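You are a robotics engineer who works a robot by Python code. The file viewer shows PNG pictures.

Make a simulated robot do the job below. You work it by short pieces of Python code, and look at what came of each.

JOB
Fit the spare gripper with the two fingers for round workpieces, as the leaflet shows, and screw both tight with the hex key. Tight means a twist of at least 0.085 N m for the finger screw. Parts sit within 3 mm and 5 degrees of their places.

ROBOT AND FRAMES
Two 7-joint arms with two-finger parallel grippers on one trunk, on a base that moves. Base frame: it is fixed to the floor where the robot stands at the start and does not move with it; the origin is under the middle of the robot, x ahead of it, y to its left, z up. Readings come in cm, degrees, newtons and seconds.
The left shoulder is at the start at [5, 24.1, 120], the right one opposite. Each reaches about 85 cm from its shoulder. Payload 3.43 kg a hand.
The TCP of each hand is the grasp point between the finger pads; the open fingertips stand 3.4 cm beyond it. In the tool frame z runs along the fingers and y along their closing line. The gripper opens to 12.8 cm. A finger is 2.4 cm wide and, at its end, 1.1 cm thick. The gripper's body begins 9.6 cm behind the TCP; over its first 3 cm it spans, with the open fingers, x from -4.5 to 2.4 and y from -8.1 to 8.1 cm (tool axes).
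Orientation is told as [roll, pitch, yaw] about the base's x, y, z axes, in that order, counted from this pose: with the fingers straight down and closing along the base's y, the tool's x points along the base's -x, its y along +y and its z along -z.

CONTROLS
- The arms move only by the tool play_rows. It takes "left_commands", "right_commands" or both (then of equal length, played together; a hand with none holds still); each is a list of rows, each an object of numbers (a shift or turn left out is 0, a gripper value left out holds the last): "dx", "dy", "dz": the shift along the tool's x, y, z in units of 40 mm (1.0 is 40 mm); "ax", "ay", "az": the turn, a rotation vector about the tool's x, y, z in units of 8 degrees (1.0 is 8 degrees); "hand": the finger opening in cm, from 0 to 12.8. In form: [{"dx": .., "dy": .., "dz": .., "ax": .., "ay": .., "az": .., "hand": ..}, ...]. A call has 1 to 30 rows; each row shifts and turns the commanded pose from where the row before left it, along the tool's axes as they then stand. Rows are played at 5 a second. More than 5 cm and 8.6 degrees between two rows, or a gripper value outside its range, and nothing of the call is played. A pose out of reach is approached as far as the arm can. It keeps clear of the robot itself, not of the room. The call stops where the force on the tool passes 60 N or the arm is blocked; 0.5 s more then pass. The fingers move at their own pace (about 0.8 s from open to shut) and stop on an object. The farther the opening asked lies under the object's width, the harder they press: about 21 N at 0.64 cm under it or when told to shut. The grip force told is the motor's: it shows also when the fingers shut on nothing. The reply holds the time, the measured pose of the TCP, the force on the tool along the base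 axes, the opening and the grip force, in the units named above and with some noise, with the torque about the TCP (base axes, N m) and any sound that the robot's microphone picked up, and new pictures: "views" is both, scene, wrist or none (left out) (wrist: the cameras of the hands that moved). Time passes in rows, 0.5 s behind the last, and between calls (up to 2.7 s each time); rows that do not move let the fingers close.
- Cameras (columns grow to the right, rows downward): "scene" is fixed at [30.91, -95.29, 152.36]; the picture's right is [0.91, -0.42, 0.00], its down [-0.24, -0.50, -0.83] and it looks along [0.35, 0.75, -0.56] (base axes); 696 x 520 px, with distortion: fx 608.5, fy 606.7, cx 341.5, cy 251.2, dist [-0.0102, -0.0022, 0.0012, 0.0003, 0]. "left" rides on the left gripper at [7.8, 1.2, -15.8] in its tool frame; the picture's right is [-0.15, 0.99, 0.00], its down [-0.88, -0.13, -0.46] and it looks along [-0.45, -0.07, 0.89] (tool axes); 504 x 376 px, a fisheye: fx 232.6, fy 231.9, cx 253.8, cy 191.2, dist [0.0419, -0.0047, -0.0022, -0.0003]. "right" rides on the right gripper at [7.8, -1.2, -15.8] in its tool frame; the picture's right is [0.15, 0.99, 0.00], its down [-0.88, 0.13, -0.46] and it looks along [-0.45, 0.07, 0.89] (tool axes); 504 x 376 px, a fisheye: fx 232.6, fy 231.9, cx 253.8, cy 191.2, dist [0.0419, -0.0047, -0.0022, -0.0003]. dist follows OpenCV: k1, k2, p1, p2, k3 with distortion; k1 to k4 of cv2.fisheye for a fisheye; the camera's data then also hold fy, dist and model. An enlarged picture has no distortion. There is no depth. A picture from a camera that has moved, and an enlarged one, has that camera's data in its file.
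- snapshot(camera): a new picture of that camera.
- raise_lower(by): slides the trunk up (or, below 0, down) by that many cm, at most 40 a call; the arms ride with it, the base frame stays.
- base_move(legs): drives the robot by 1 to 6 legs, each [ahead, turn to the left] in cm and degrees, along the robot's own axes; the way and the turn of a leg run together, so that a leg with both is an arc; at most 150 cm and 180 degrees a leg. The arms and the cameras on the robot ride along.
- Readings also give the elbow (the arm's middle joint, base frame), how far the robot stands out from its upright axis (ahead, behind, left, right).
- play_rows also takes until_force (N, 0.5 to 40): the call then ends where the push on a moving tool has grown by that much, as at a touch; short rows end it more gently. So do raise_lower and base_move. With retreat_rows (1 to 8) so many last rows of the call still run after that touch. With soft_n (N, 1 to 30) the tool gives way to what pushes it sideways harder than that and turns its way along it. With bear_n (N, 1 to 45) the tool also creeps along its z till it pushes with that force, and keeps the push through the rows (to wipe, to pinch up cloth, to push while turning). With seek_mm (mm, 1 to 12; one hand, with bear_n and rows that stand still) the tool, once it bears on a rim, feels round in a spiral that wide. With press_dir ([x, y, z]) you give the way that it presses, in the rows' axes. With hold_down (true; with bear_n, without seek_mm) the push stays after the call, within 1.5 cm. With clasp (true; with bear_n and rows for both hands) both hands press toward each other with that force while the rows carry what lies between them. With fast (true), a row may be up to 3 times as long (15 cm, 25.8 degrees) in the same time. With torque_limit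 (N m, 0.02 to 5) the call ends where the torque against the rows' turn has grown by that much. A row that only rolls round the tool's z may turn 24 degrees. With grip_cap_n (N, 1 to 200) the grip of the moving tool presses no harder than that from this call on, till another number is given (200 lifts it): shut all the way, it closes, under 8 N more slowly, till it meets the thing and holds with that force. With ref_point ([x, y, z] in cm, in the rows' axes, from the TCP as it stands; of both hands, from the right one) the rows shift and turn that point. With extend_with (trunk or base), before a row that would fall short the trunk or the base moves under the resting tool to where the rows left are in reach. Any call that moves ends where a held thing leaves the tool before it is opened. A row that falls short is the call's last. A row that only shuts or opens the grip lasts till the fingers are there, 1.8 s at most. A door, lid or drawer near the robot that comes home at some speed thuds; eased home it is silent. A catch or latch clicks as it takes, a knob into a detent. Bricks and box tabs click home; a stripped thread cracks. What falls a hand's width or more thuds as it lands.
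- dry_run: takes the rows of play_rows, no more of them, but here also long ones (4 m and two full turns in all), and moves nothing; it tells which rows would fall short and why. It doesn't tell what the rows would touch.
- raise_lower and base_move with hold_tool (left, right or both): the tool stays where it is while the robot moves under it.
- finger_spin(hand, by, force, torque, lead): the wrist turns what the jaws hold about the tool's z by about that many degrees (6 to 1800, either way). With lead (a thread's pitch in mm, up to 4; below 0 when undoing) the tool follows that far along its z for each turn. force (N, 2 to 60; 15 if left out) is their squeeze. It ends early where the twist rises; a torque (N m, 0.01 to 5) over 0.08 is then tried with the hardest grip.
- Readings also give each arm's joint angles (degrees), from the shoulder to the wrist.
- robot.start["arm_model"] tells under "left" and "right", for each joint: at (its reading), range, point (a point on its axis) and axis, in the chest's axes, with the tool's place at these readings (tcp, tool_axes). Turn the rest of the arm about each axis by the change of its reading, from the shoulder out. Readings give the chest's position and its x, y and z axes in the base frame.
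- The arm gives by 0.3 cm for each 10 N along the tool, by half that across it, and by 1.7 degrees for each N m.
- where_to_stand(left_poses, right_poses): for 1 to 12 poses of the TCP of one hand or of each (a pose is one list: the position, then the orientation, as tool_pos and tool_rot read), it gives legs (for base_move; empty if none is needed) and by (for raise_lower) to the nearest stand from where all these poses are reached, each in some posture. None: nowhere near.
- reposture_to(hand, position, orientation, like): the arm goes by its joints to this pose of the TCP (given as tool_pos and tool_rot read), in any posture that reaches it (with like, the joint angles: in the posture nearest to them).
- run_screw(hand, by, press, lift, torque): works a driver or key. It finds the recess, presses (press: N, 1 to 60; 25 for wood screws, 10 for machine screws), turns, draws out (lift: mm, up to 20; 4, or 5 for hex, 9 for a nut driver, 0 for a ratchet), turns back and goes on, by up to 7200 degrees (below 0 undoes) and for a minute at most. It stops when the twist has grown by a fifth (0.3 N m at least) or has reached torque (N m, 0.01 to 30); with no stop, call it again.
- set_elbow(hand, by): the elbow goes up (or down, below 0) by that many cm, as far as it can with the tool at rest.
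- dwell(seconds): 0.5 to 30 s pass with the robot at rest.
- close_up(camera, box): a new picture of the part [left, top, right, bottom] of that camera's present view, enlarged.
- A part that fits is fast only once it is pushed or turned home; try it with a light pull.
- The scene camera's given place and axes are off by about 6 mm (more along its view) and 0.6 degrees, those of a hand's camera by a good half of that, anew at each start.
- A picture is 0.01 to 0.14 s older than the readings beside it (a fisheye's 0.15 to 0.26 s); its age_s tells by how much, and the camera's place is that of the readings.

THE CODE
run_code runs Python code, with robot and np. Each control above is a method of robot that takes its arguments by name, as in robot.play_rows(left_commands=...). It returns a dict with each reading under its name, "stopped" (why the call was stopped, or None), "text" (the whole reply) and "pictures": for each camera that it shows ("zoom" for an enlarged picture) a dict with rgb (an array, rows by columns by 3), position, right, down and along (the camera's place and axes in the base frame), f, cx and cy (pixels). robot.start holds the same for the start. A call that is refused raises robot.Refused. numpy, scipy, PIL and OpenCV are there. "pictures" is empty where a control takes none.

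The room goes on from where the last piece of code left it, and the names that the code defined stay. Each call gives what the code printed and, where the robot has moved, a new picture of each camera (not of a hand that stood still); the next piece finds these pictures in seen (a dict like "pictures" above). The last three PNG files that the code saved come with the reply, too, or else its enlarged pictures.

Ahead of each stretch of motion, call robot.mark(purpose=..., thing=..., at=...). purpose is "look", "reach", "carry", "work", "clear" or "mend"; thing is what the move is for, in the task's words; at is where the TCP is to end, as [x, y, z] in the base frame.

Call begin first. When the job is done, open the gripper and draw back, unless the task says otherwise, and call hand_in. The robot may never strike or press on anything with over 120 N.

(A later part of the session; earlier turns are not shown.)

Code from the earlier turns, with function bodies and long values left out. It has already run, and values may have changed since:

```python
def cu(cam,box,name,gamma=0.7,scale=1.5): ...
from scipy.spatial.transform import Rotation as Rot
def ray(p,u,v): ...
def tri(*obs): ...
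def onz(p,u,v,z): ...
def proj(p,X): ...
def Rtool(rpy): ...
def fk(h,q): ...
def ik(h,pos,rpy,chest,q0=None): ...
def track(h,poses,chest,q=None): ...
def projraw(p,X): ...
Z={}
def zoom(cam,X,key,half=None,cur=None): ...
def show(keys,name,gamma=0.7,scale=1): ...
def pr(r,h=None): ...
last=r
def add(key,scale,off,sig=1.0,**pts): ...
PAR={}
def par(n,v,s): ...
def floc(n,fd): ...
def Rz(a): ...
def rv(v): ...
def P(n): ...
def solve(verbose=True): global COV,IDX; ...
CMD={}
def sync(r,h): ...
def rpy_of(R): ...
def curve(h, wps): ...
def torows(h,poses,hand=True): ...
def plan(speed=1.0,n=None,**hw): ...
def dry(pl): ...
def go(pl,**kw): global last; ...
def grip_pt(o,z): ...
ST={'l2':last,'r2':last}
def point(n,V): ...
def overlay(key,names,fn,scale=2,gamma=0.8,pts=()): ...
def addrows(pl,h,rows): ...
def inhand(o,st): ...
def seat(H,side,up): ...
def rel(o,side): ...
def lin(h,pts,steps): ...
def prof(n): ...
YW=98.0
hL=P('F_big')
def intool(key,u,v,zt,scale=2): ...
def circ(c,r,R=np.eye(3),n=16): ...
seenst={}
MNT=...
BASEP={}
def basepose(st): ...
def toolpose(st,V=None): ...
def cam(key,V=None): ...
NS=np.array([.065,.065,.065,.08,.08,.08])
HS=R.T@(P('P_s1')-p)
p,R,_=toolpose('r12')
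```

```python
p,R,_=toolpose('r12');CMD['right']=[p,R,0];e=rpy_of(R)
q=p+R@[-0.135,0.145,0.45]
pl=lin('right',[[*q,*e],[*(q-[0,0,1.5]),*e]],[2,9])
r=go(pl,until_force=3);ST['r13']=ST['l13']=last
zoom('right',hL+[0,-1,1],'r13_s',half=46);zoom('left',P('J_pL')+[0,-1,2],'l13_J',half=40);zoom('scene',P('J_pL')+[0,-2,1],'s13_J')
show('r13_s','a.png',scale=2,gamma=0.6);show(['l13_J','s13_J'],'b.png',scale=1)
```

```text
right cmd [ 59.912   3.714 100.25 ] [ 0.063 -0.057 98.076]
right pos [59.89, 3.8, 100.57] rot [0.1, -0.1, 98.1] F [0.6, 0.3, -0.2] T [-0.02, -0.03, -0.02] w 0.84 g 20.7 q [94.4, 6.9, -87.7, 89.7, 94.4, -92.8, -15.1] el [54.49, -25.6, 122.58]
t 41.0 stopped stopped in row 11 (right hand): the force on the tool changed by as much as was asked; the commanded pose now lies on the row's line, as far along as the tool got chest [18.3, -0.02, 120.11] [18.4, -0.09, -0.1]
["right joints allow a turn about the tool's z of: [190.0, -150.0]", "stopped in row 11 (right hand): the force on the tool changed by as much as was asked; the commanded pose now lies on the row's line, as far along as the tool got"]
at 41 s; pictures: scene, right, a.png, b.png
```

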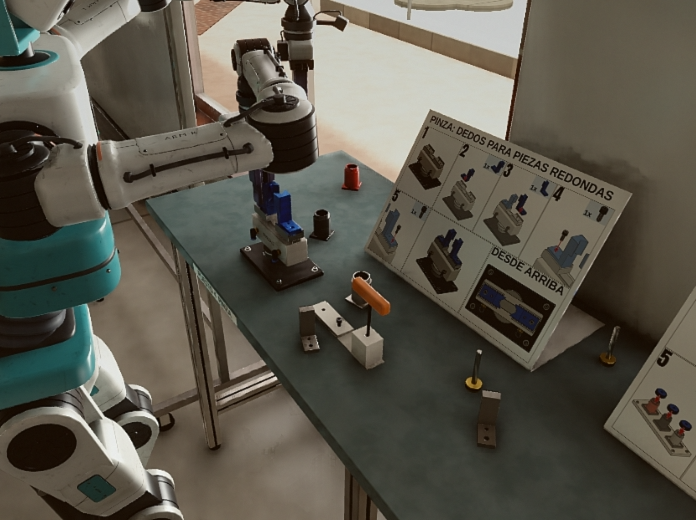

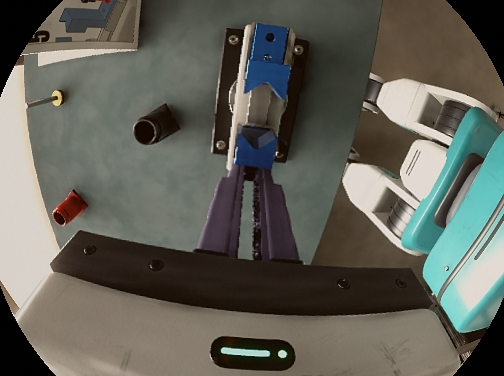

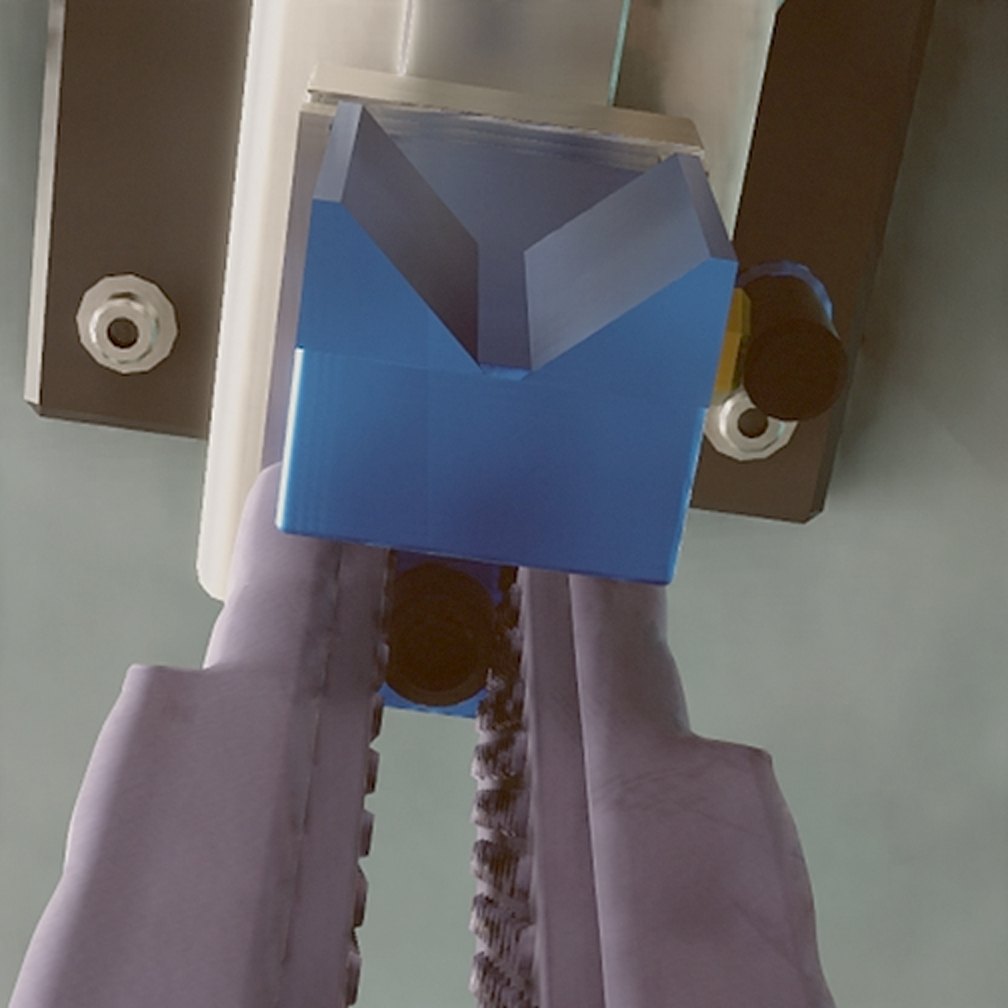

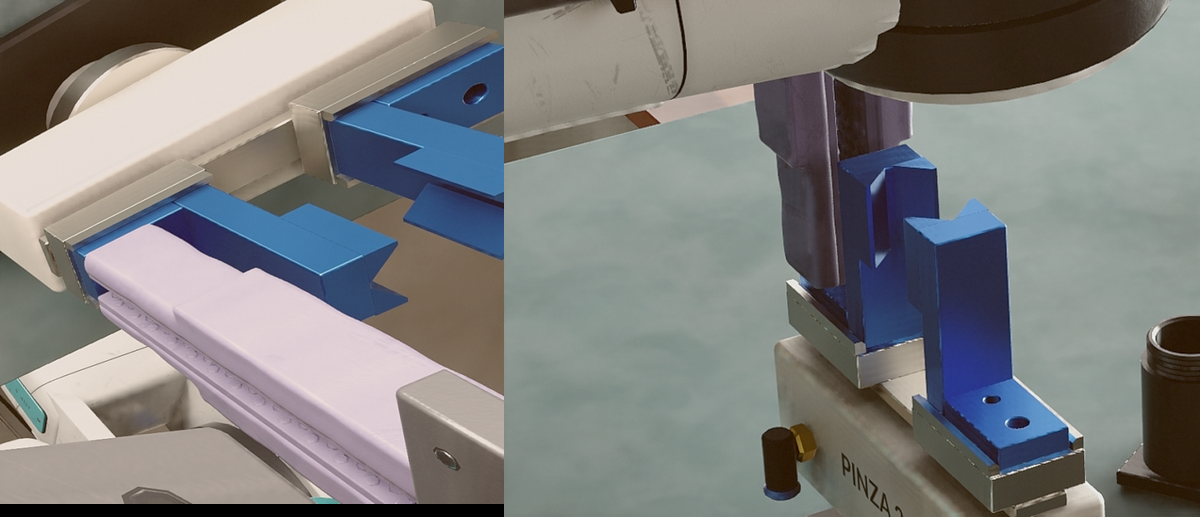

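```python
par('n_r13',np.zeros(6),NS)
add('r13_s',2,0,F_vm=(313,198),F_vp=(738,262),F_tm=(276,531),F_tp=(673,585),P_bbl=(122,332),P_bfl=(753,423))
solve(['P_s2']);p,R,_=toolpose('r13');print(p,rpy_of(R),R.T@(P('J_hL')-p),intool('r13_s',441,651,HS[2]))
CMD['right']=[p,R,2.4];s2=P('P_s2')
pl=plan(speed=0.9,right=[[*(p+[0,0,3.5]),0,0,YW],[60.3,1.2,107.5,0,0,YW],[61.2,-6,107.5,0,0,YW],[62.4,-20,101,0,0,YW],[s2[0],s2[1],93.5,0,0,YW],[s2[0],s2[1],90.8,0,0,YW]])
print(pl['right'][2])
pl['right'][0].insert(0,{'hand':2.4})
robot.mark(purpose='reach',thing='second finger screw',at=[float(s2[0]),float(s2[1]),90.8])
r=go(pl);ST['r14']=ST['l14']=last
zoom('right',P('P_s2')+[0,-0.5,0],'r14_scr',half=46);zoom('left',P('J_pL')+[0,-1,2],'l14_J',half=40);zoom('scene',P('P_s1')+[0,-3,1],'s14_scr')
overlay('r14_scr',['P_s2','P_hmm','P_hmp'],'a.png');show('s14_scr','b.png',scale=2);show('l14_J','c.png',scale=2)
```

```text
P_s2 [ 62.873 -24.323  88.225] +- [0.025 0.033 0.071]
rms 0.5873588675035063 it 3
  big ('l4_J', 'E_tp') [-2.522  0.298]
  big ('l4_J', 'E_tm') [2.491 0.545]
  big ('r10_scr', 'P_s1') [0.127 2.642]
[ 59.884   3.7   100.587] [ 0.045 -0.055 98.058] [ 0.082 -0.02   4.356] [0.092 0.035 2.531]
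[[ 59.884   3.7   101.919   0.022  -0.027  98.028   2.4  ]
 [ 59.895   3.639 104.578   0.      0.     98.      2.4  ]
 [ 60.201   1.832 107.28    0.      0.     98.      2.4  ]
 [ 60.661  -1.42  107.5     0.      0.     98.      2.4  ]
 [ 61.062  -4.726 107.5     0.      0.     98.      2.4  ]
 [ 61.398  -8.029 107.32    0.      0.     98.      2.4  ]
 [ 61.675 -11.223 106.437   0.      0.     98.      2.4  ]
 [ 61.916 -14.244 105.063   0.      0.     98.      2.4  ]
 [ 62.141 -17.078 103.331   0.      0.     98.      2.4  ]
 [ 62.37  -19.691 101.283   0.      0.     98.      2.4  ]
 [ 62.607 -21.96   98.863   0.      0.     98.      2.4  ]
 [ 62.803 -23.71   96.046   0.      0.     98.      2.4  ]
 [ 62.872 -24.318  93.702   0.      0.     98.      2.4  ]
 [ 62.873 -24.323  92.073   0.      0.     98.      2.4  ]
 [ 62.873 -24.323  91.15    0.      0.     98.      2.4  ]
 [ 62.873 -24.323  90.8     0.      0.     98.      2.4  ]]
right cmd [ 62.873 -24.323  90.8  ] [ 0.  0. 98.]
right pos [62.72, -24.32, 90.87] rot [0.1, 0.0, 98.1] F [0.5, 0.0, -0.4] T [-0.01, -0.02, -0.03] w 2.46 g 0.1 q [80.8, 52.4, -88.9, 106.3, 82.9, -85.6, -43.9] el [43.82, -47.34, 117.17]
t 45.2 stopped None chest [18.31, -0.02, 120.16] [18.4, -0.09, -0.1]
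["right joints allow a turn about the tool's z of: [210.0, -120.0]"]
P_s2 [446.1 593. ]
P_hmm [673.6 329.7]
P_hmp [288.1 272.7]
at 45 s; pictures: scene, right, a.png, b.png, c.png
```

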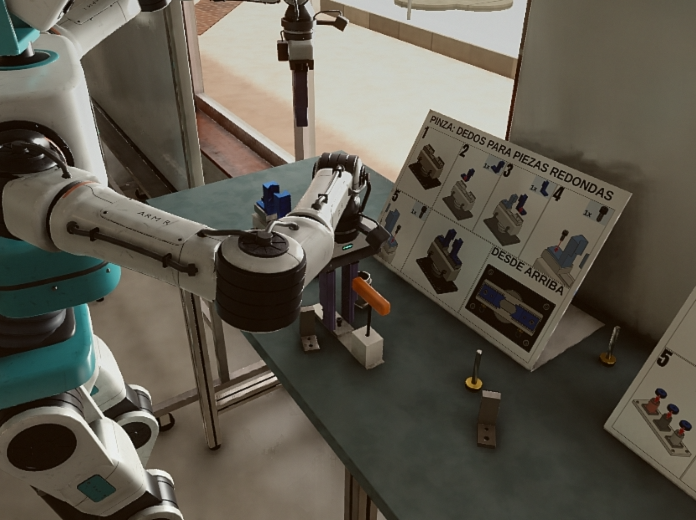

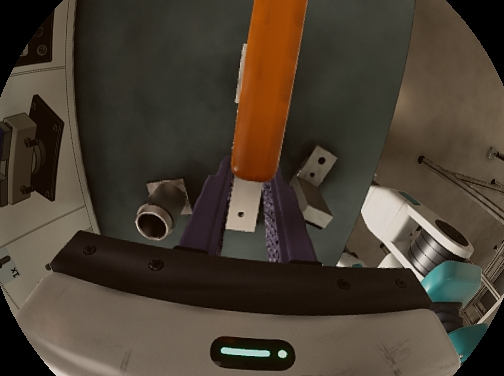

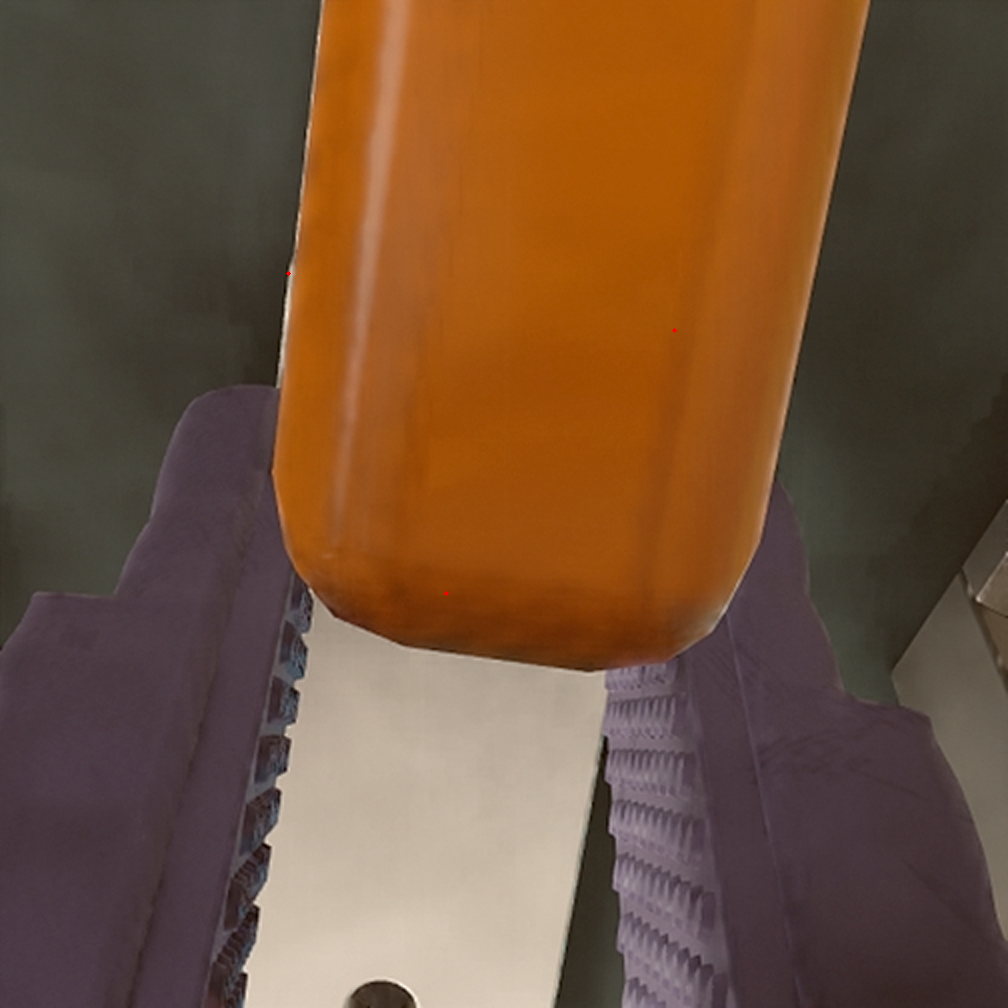

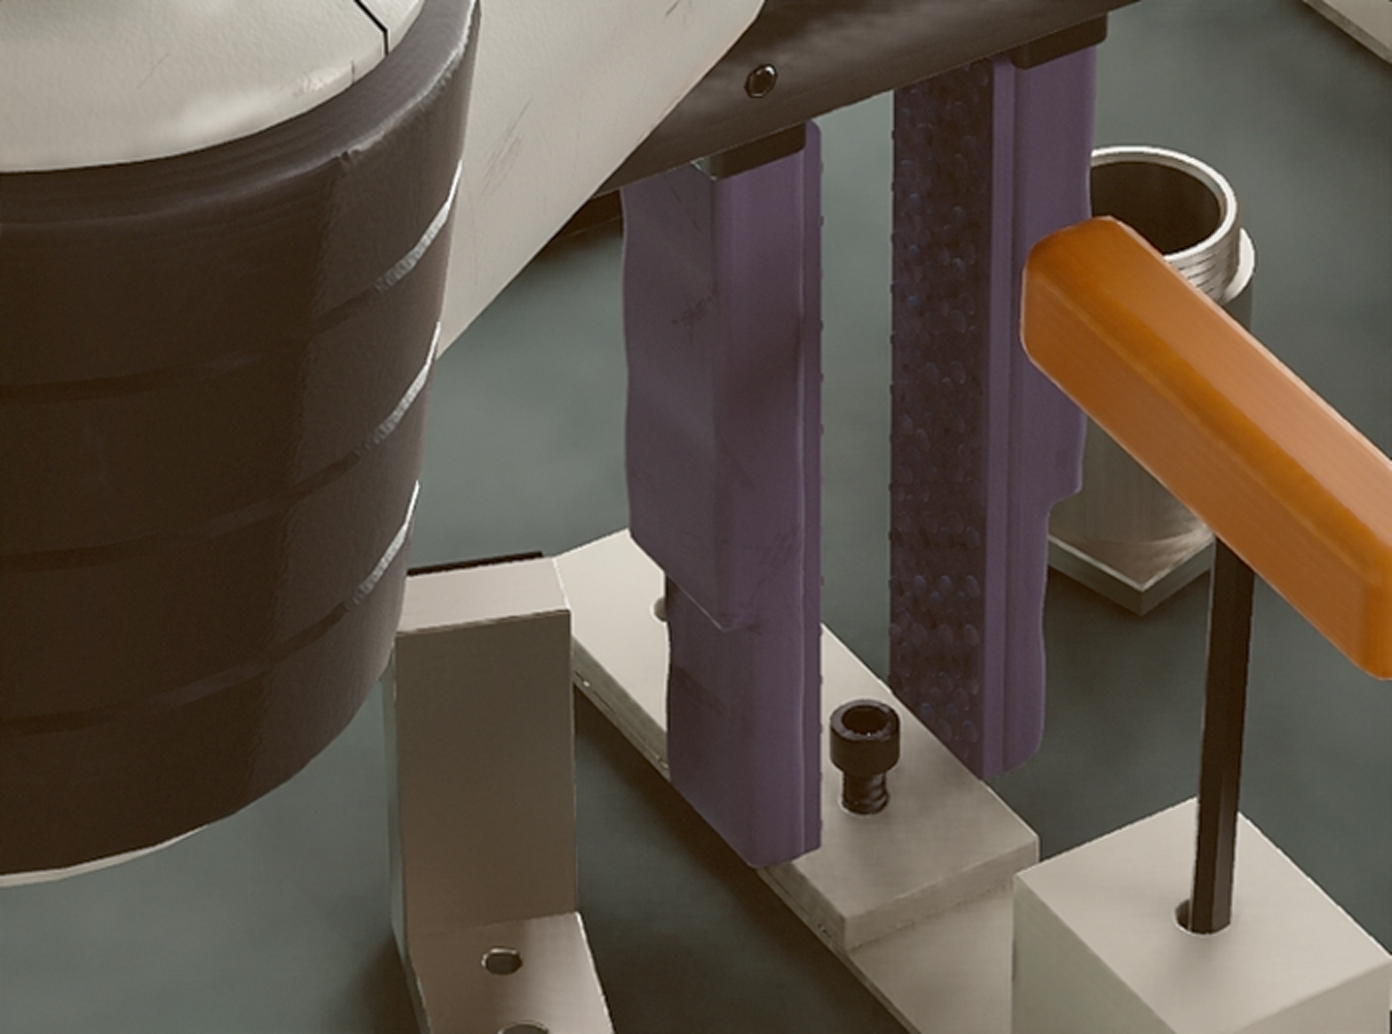

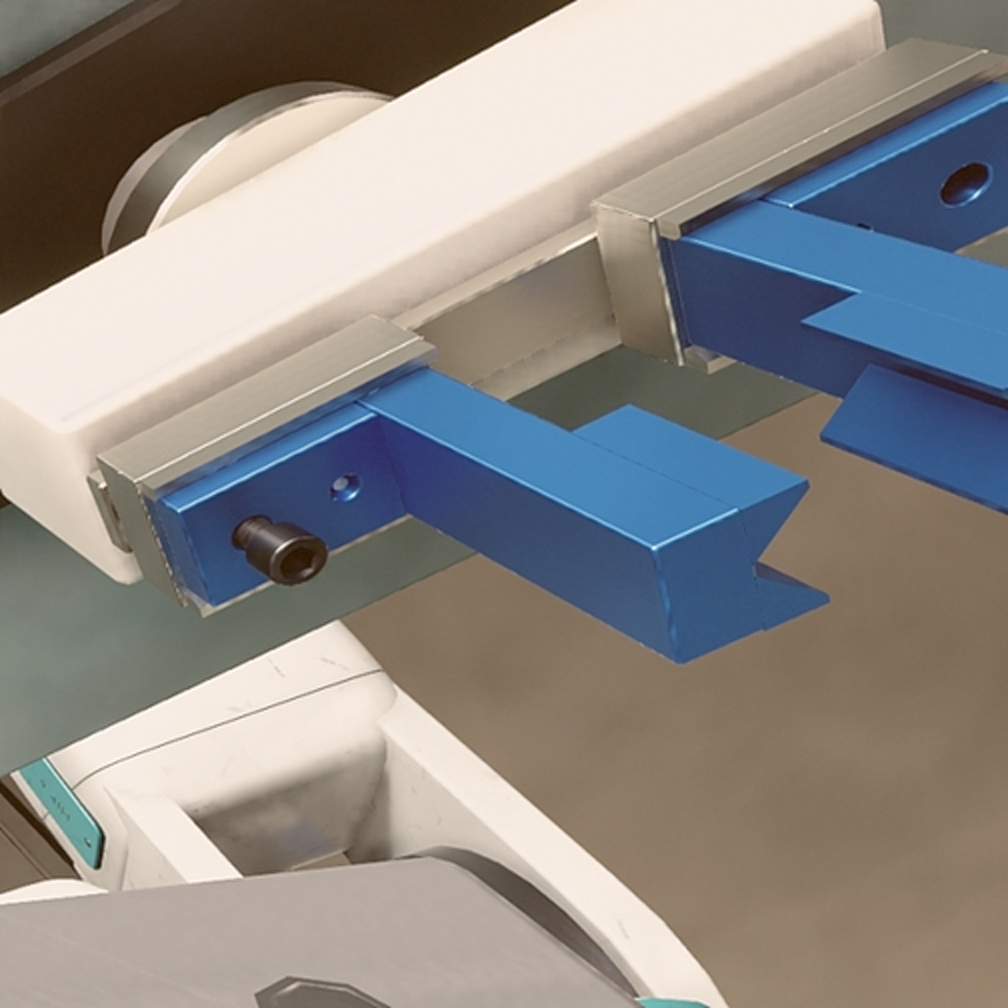

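```python
par('n_r14',np.zeros(6),NS)
add('s14_scr',2,0,T_r14m=(986,783),T_r14p=(820,846))
zoom('right',[64.3,-32.3,99],'r14_key',half=110);zoom('right',P('P_s1')+[-2,0,-1.4],'r14_pl',half=50)
solve(['n_r14']);p,R,_=toolpose('r14');print(p,rpy_of(R),R.T@(P('P_s2')-p))
overlay('r14_pl',['P_hpp','P_hpm','G_big','G_small'],'a.png');show('r14_key','b.png',scale=2)
```

```text
n_r14 [ 0.014 -0.034 -0.025 -0.01   0.003 -0.011] +- [0.037 0.05  0.048 0.079 0.078 0.08 ]
rms 0.5919141107749079 it 2
  big ('l4_J', 'E_tp') [-2.522  0.299]
  big ('l4_J', 'E_tm') [2.488 0.547]
  big ('r10_scr', 'P_s1') [0.145 2.618]
[ 62.697 -24.357  90.858] [ 0.001 -0.036 98.099] [-0.01  -0.179  2.624]
P_hpp [103.8 618.1]
P_hpm [401.9 653.6]
G_big [1072.2  -48.5]
G_small [970.6  94.3]
at 45 s; pictures: a.png, b.png
```

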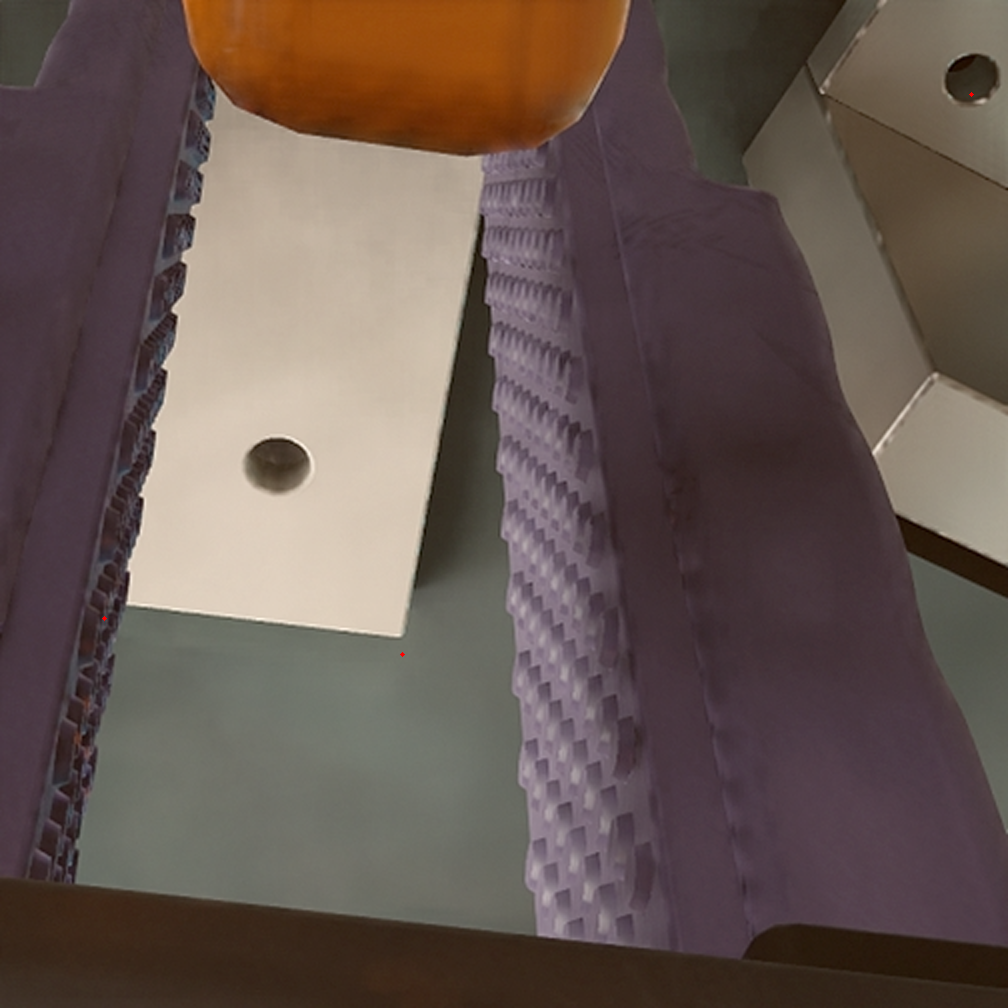

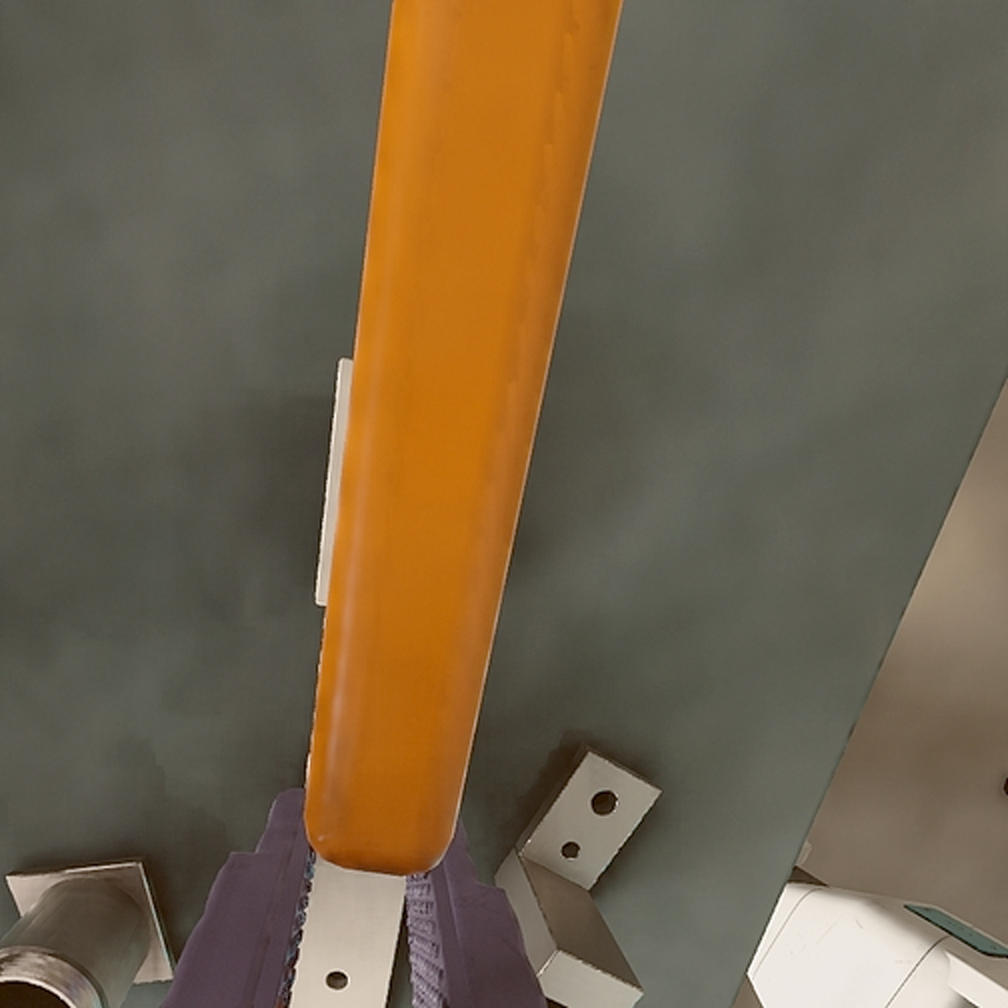

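```python
add('r14_pl',2,0,P_hpm=(402,637),G_small=(972,79));add('r14_key',2,0,G_big=(604,802))
solve(['n_r14']);p,R,_=toolpose('r14');d=R.T@(P('P_s2')-p);print(p,rpy_of(R),d)
pc=CMD['right'][0];pm=0.75*p+0.25*pc;CMD['right']=[pm,Rtool([0,0,YW]),2.4];s2=P('P_s2')
pl=lin('right',[[s2[0],s2[1],90.8,0,0,YW]],[1]);addrows(pl,'right',[{'hand':0},{}])
r=go(pl);ST['r15']=last
zoom('right',P('P_s1')+[-2,0,-1.4],'r15_pl',half=50);zoom('scene',P('P_s1')+[0,-3,1],'s15_scr')
overlay('r15_pl',['P_hpm','G_small'],'a.png');show('s15_scr','b.png',scale=2)
```

```text
n_r14 [ 0.007  0.034 -0.017  0.027  0.037 -0.049] +- [0.029 0.033 0.036 0.078 0.077 0.077]
rms 0.6105071229152943 it 3
  big ('l4_J', 'E_tp') [-2.523  0.302]
  big ('l4_J', 'E_tm') [2.492 0.556]
  big ('s14_scr', 'T_r14m') [-2.663 -2.172]
[ 62.685 -24.284  90.866] [ 0.029 -0.078 98.061] [ 0.073 -0.18   2.61 ]
right cmd [ 62.872 -24.328  90.8  ] [ 0.  0. 98.]
right pos [62.91, -24.28, 90.72] rot [-0.1, 0.0, 97.7] F [-0.1, 0.0, 0.0] T [-0.01, 0.0, 0.0] w 0.85 g 21.1 q [80.8, 52.1, -88.8, 105.9, 82.9, -85.7, -43.8] el [43.68, -47.4, 117.07]
t 46.3 stopped None chest [18.31, -0.02, 120.16] [18.4, -0.09, -0.1]
["right joints allow a turn about the tool's z of: [210.0, -120.0]"]
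P_hpm [412.3 634.9]
G_small [981.8  79.2]
at 46 s; pictures: scene, right, a.png, b.png
```

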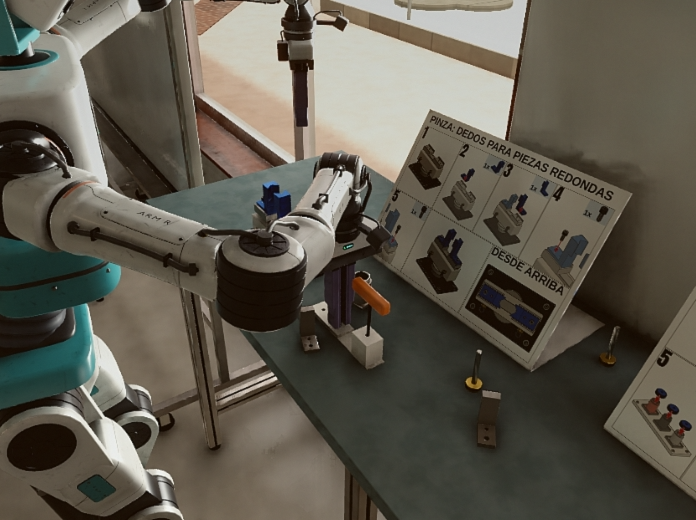

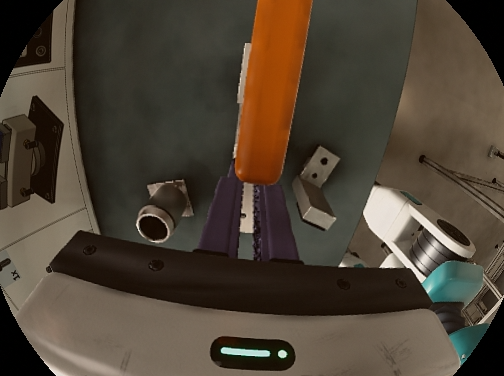

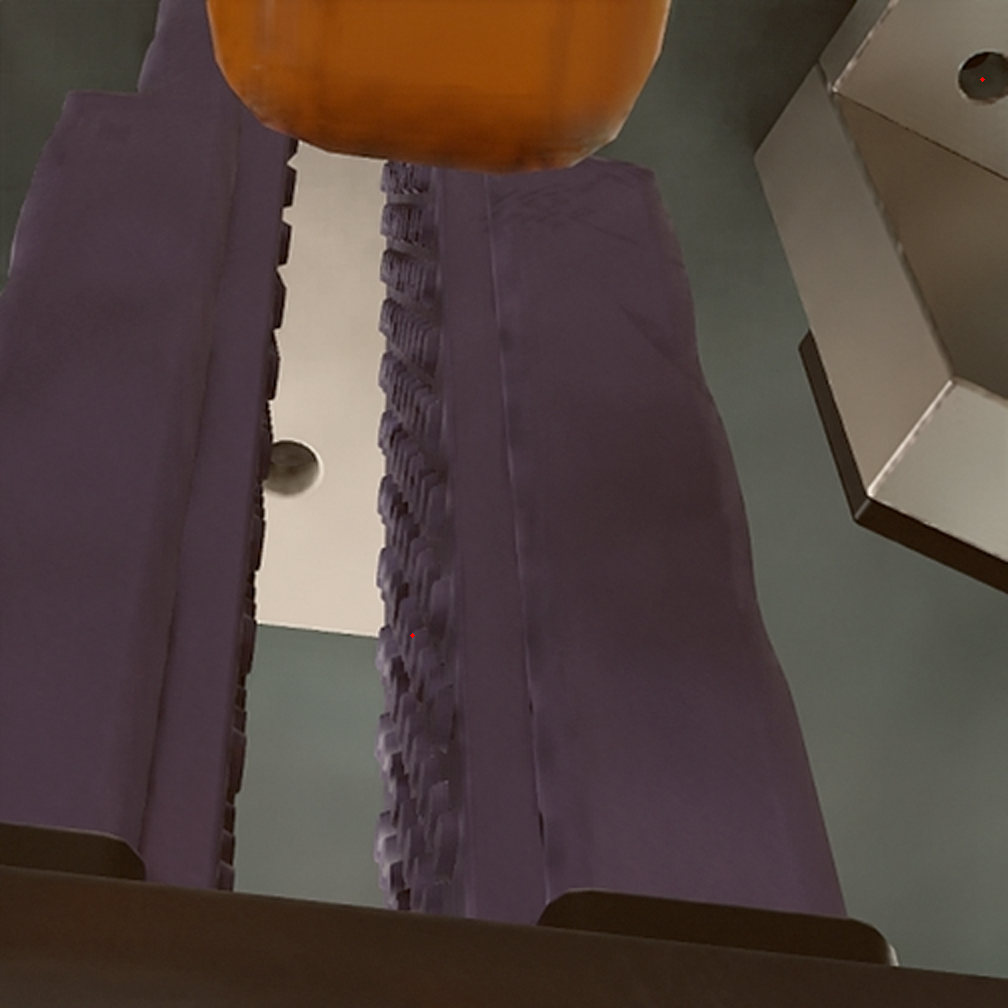

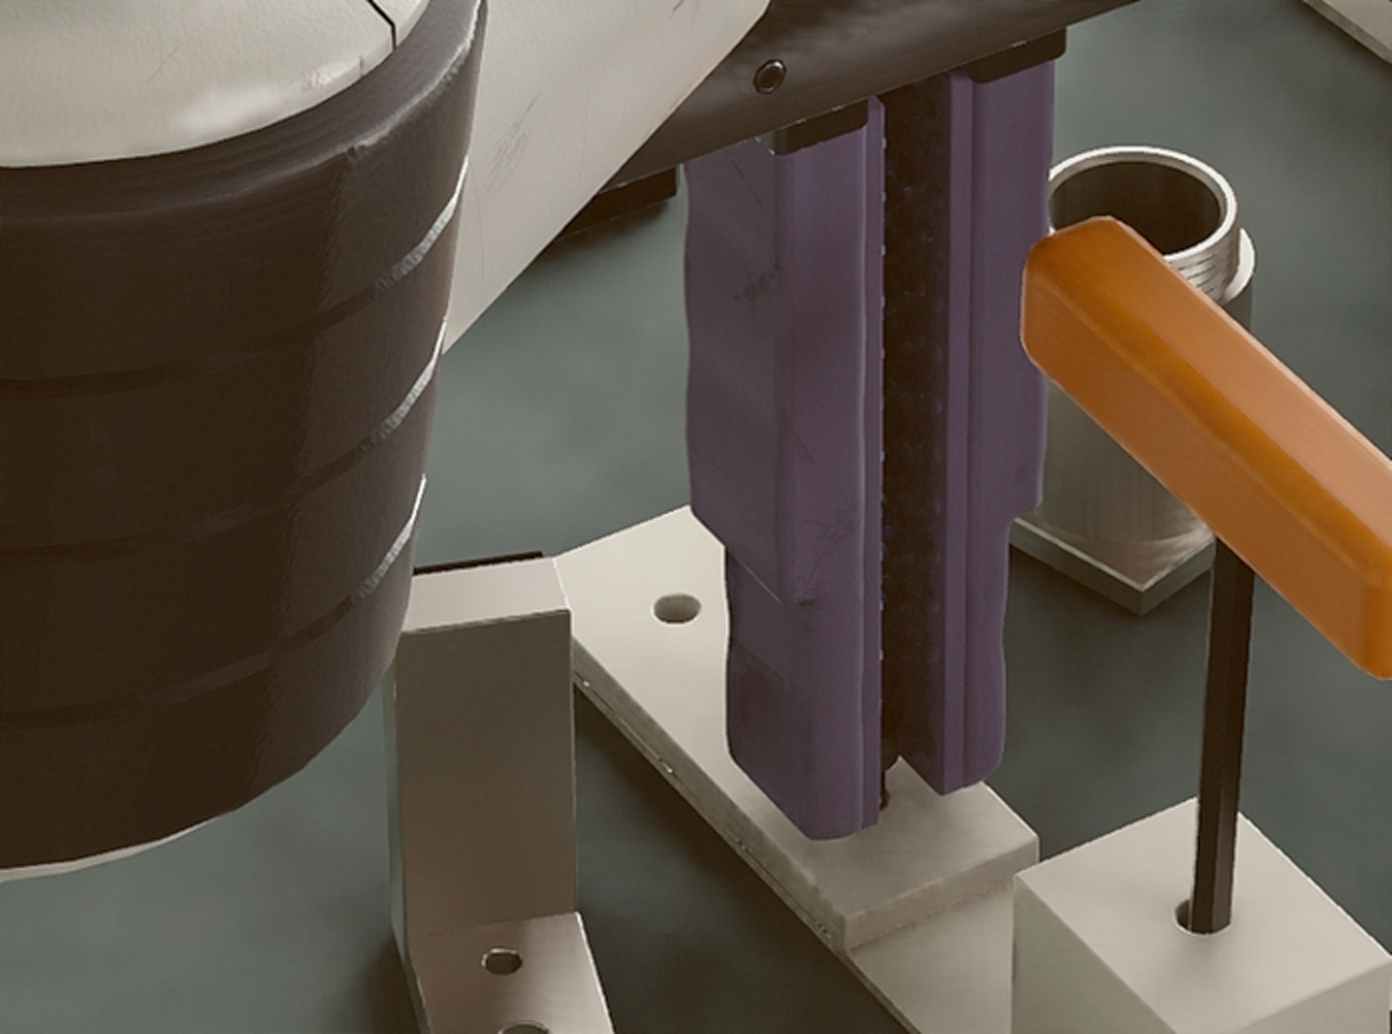

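```python
par('n_r15',np.zeros(6),NS)
add('r15_pl',2,0,G_small=(985,77));add('s15_scr',2,0,T_r15m=(944,795),T_r15p=(879,822))
solve(['n_r15']);p,R,_=toolpose('r15');HS2=R.T@(P('P_s2')-p);print(p,rpy_of(R),HS2)
hR=(P('M_big')+P('J_hR'))/2;t=hR-Rtool([0,0,YW])@[HS2[0],0,0]
pc=CMD['right'][0]
pl=plan(speed=0.9,right=[[*(pc+[0,0,2.5]),0,0,YW],[62.5,-18,101.5,0,0,YW],[61.8,-10.5,104,0,0,YW],[t[0],t[1],102.9,0,0,YW],[t[0],t[1],102.2,0,0,YW]])
addrows(pl,'right',[{}])
print(pl['right'][2])
robot.mark(purpose='carry',thing='second finger screw',at=[float(t[0]),float(t[1]),100.6])
r=go(pl);ST['r16']=ST['l16']=last
zoom('right',hR+[0,0.5,1],'r16_s',half=46);zoom('left',P('J_pL')+[0,-4,2],'l16_J',half=45);zoom('scene',P('J_pL')+[0,-2,1],'s16_J')
show('r16_s','a.png',scale=2,gamma=0.6);show('s16_J','c.png',scale=2)
```

```text
n_r15 [ 0.02   0.021  0.023  0.005 -0.011  0.004] +- [0.029 0.031 0.034 0.078 0.077 0.078]
rms 0.6093478568872074 it 2
  big ('l4_J', 'E_tp') [-2.523  0.303]
  big ('l4_J', 'E_tm') [2.491 0.556]
  big ('s14_scr', 'T_r14m') [-2.673 -2.218]
[ 62.882 -24.258  90.814] [-0.071 -0.037 97.751] [0.073 0.025 2.564]
[[ 62.872 -24.328  92.104   0.      0.     98.      0.   ]
 [ 62.86  -24.104  94.689   0.      0.     98.      0.   ]
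 [ 62.775 -22.527  97.521   0.      0.     98.      0.   ]
 [ 62.645 -20.265  99.857   0.      0.     98.      0.   ]
 [ 62.471 -17.607 101.726   0.      0.     98.      0.   ]
 [ 62.212 -14.667 103.105   0.      0.     98.      0.   ]
 [ 61.903 -11.536 103.931   0.      0.     98.      0.   ]
 [ 61.666  -9.177 103.843   0.      0.     98.      0.   ]
 [ 61.511  -7.688 103.317   0.      0.     98.      0.   ]
 [ 61.477  -7.371 102.543   0.      0.     98.      0.   ]
 [ 61.477  -7.371 102.2     0.      0.     98.      0.   ]]
right cmd [ 61.477  -7.371 102.2  ] [ 0.  0. 98.]
right pos [61.64, -7.4, 102.25] rot [-0.1, 0.0, 97.7] F [0.3, -0.5, -0.8] T [0.0, 0.01, -0.03] w 0.85 g 21.0 q [93.5, 25.6, -84.1, 100.4, 94.5, -96.7, -22.5] el [52.44, -35.9, 122.19]
t 49.1 stopped None chest [18.31, -0.02, 120.12] [18.4, -0.09, -0.1]
["right joints allow a turn about the tool's z of: [190.0, -150.0]"]
at 49 s; pictures: scene, right, a.png, c.png
```

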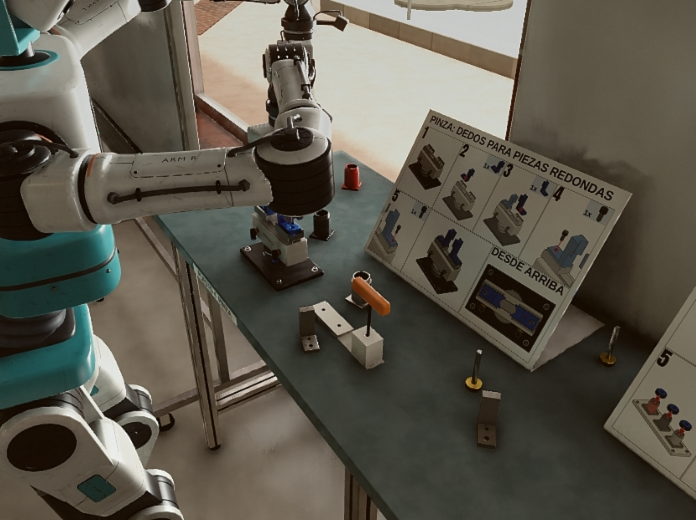

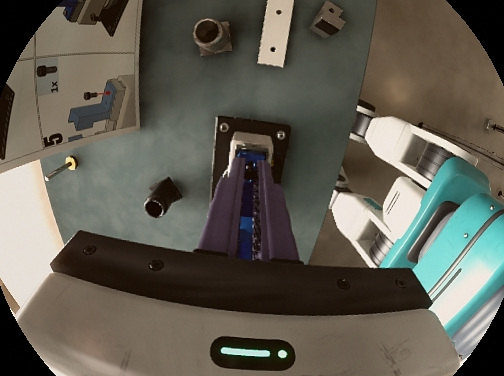

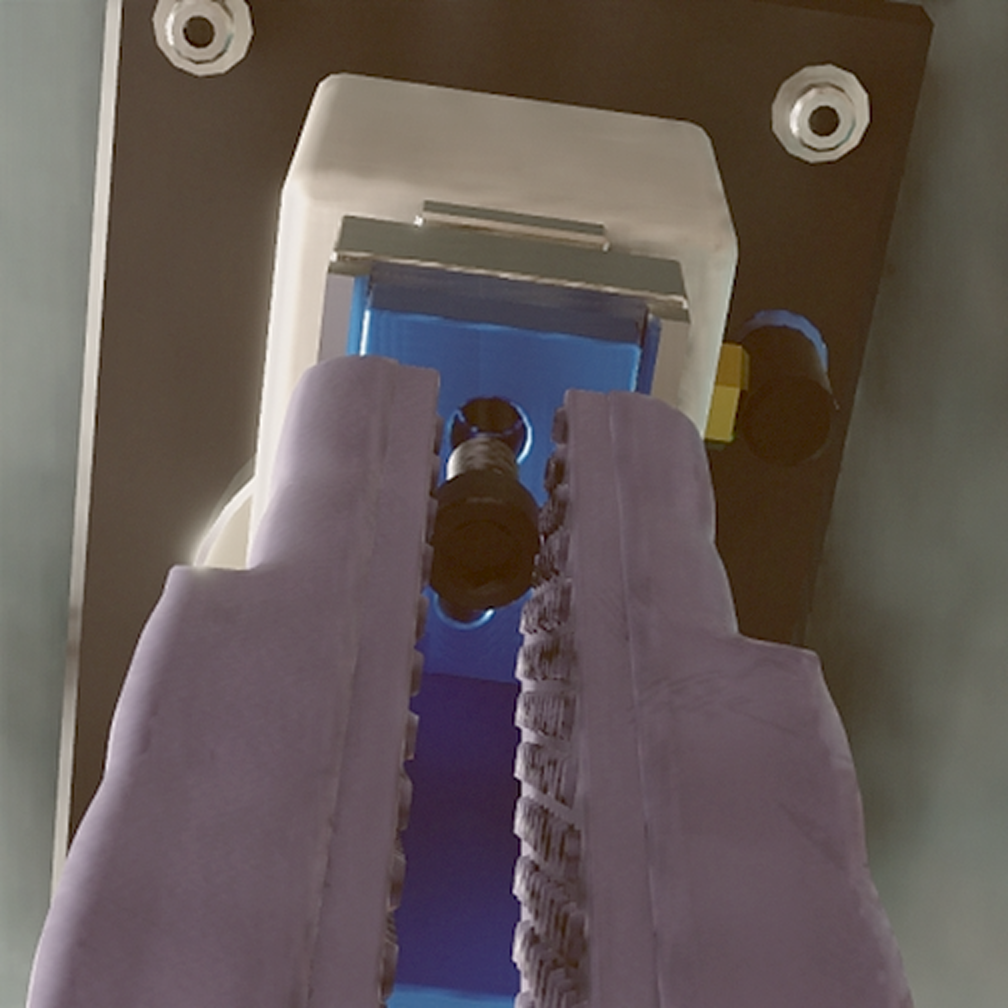

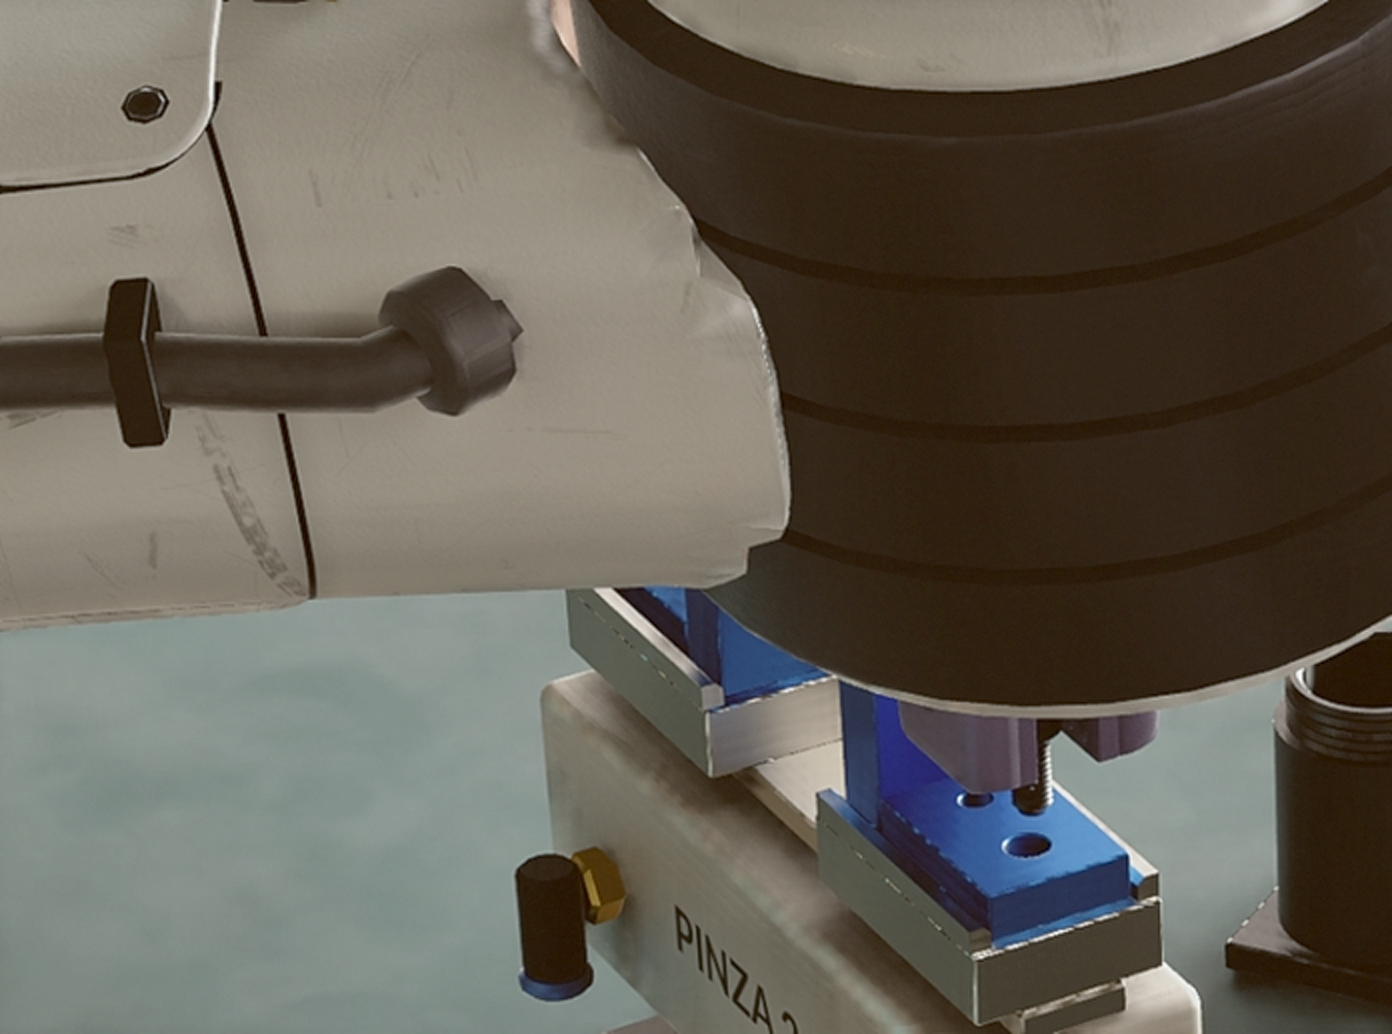

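```python
par('n_r16',np.zeros(6),NS)
add('r16_s',2,0,M_big=(491,436),M_ep=(366,309),M_em=(641,347),P_bbr=(198,32),P_bfr=(823,120),T_r16m=(439,373),T_r16p=(568,391))
add('s16_J',2,0,T_r16m=(1101,760),T_r16p=(1037,783))
solve(['n_r16']);p,R,_=toolpose('r16');print(p,rpy_of(R),'hole in tool',R.T@(P('M_big')-p),R.T@(P('J_hR')-p))
print('head',intool('r16_s',486,553,HS2[2]),'tip edge',intool('r16_s',487,436,4.35),'hole',intool('r16_s',491,436,(R.T@(P('M_big')-p))[2]))
HS2b=intool('r16_s',486,553,HS2[2])*[1,0,1]
overlay('r16_s',[],'a.png',gamma=0.5,pts=circ(P('M_big'),.35)+circ(p+R@HS2b,.45)+circ(p+R@(HS2b+[0,0,1.8]),.3))
overlay('s16_J',[],'b.png',pts=circ(P('M_big'),.35,n=8)+circ(p+R@(HS2b+[0,0,1.8]),.3,n=8))
```

```text
n_r16 [-0.013  0.071  0.005  0.066  0.072 -0.001] +- [0.026 0.03  0.035 0.068 0.066 0.077]
rms 0.6243020218307409 it 3
  big ('l4_J', 'E_tp') [-2.545  0.302]
  big ('l4_J', 'E_tm') [2.483 0.552]
  big ('s14_scr', 'T_r14m') [-2.649 -2.241]
  big ('s16_J', 'T_r16m') [-2.662  0.812]
[ 61.541  -7.398 102.241] [ 0.018 -0.086 97.736] hole in tool [0.046 0.046 5.21 ] [0.057 0.063 5.991]
head [0.052 0.044 2.564] tip edge [ 0.356 -0.015  4.35 ] hole [0.042 0.053 5.21 ]
at 49 s; pictures: a.png, b.png
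```

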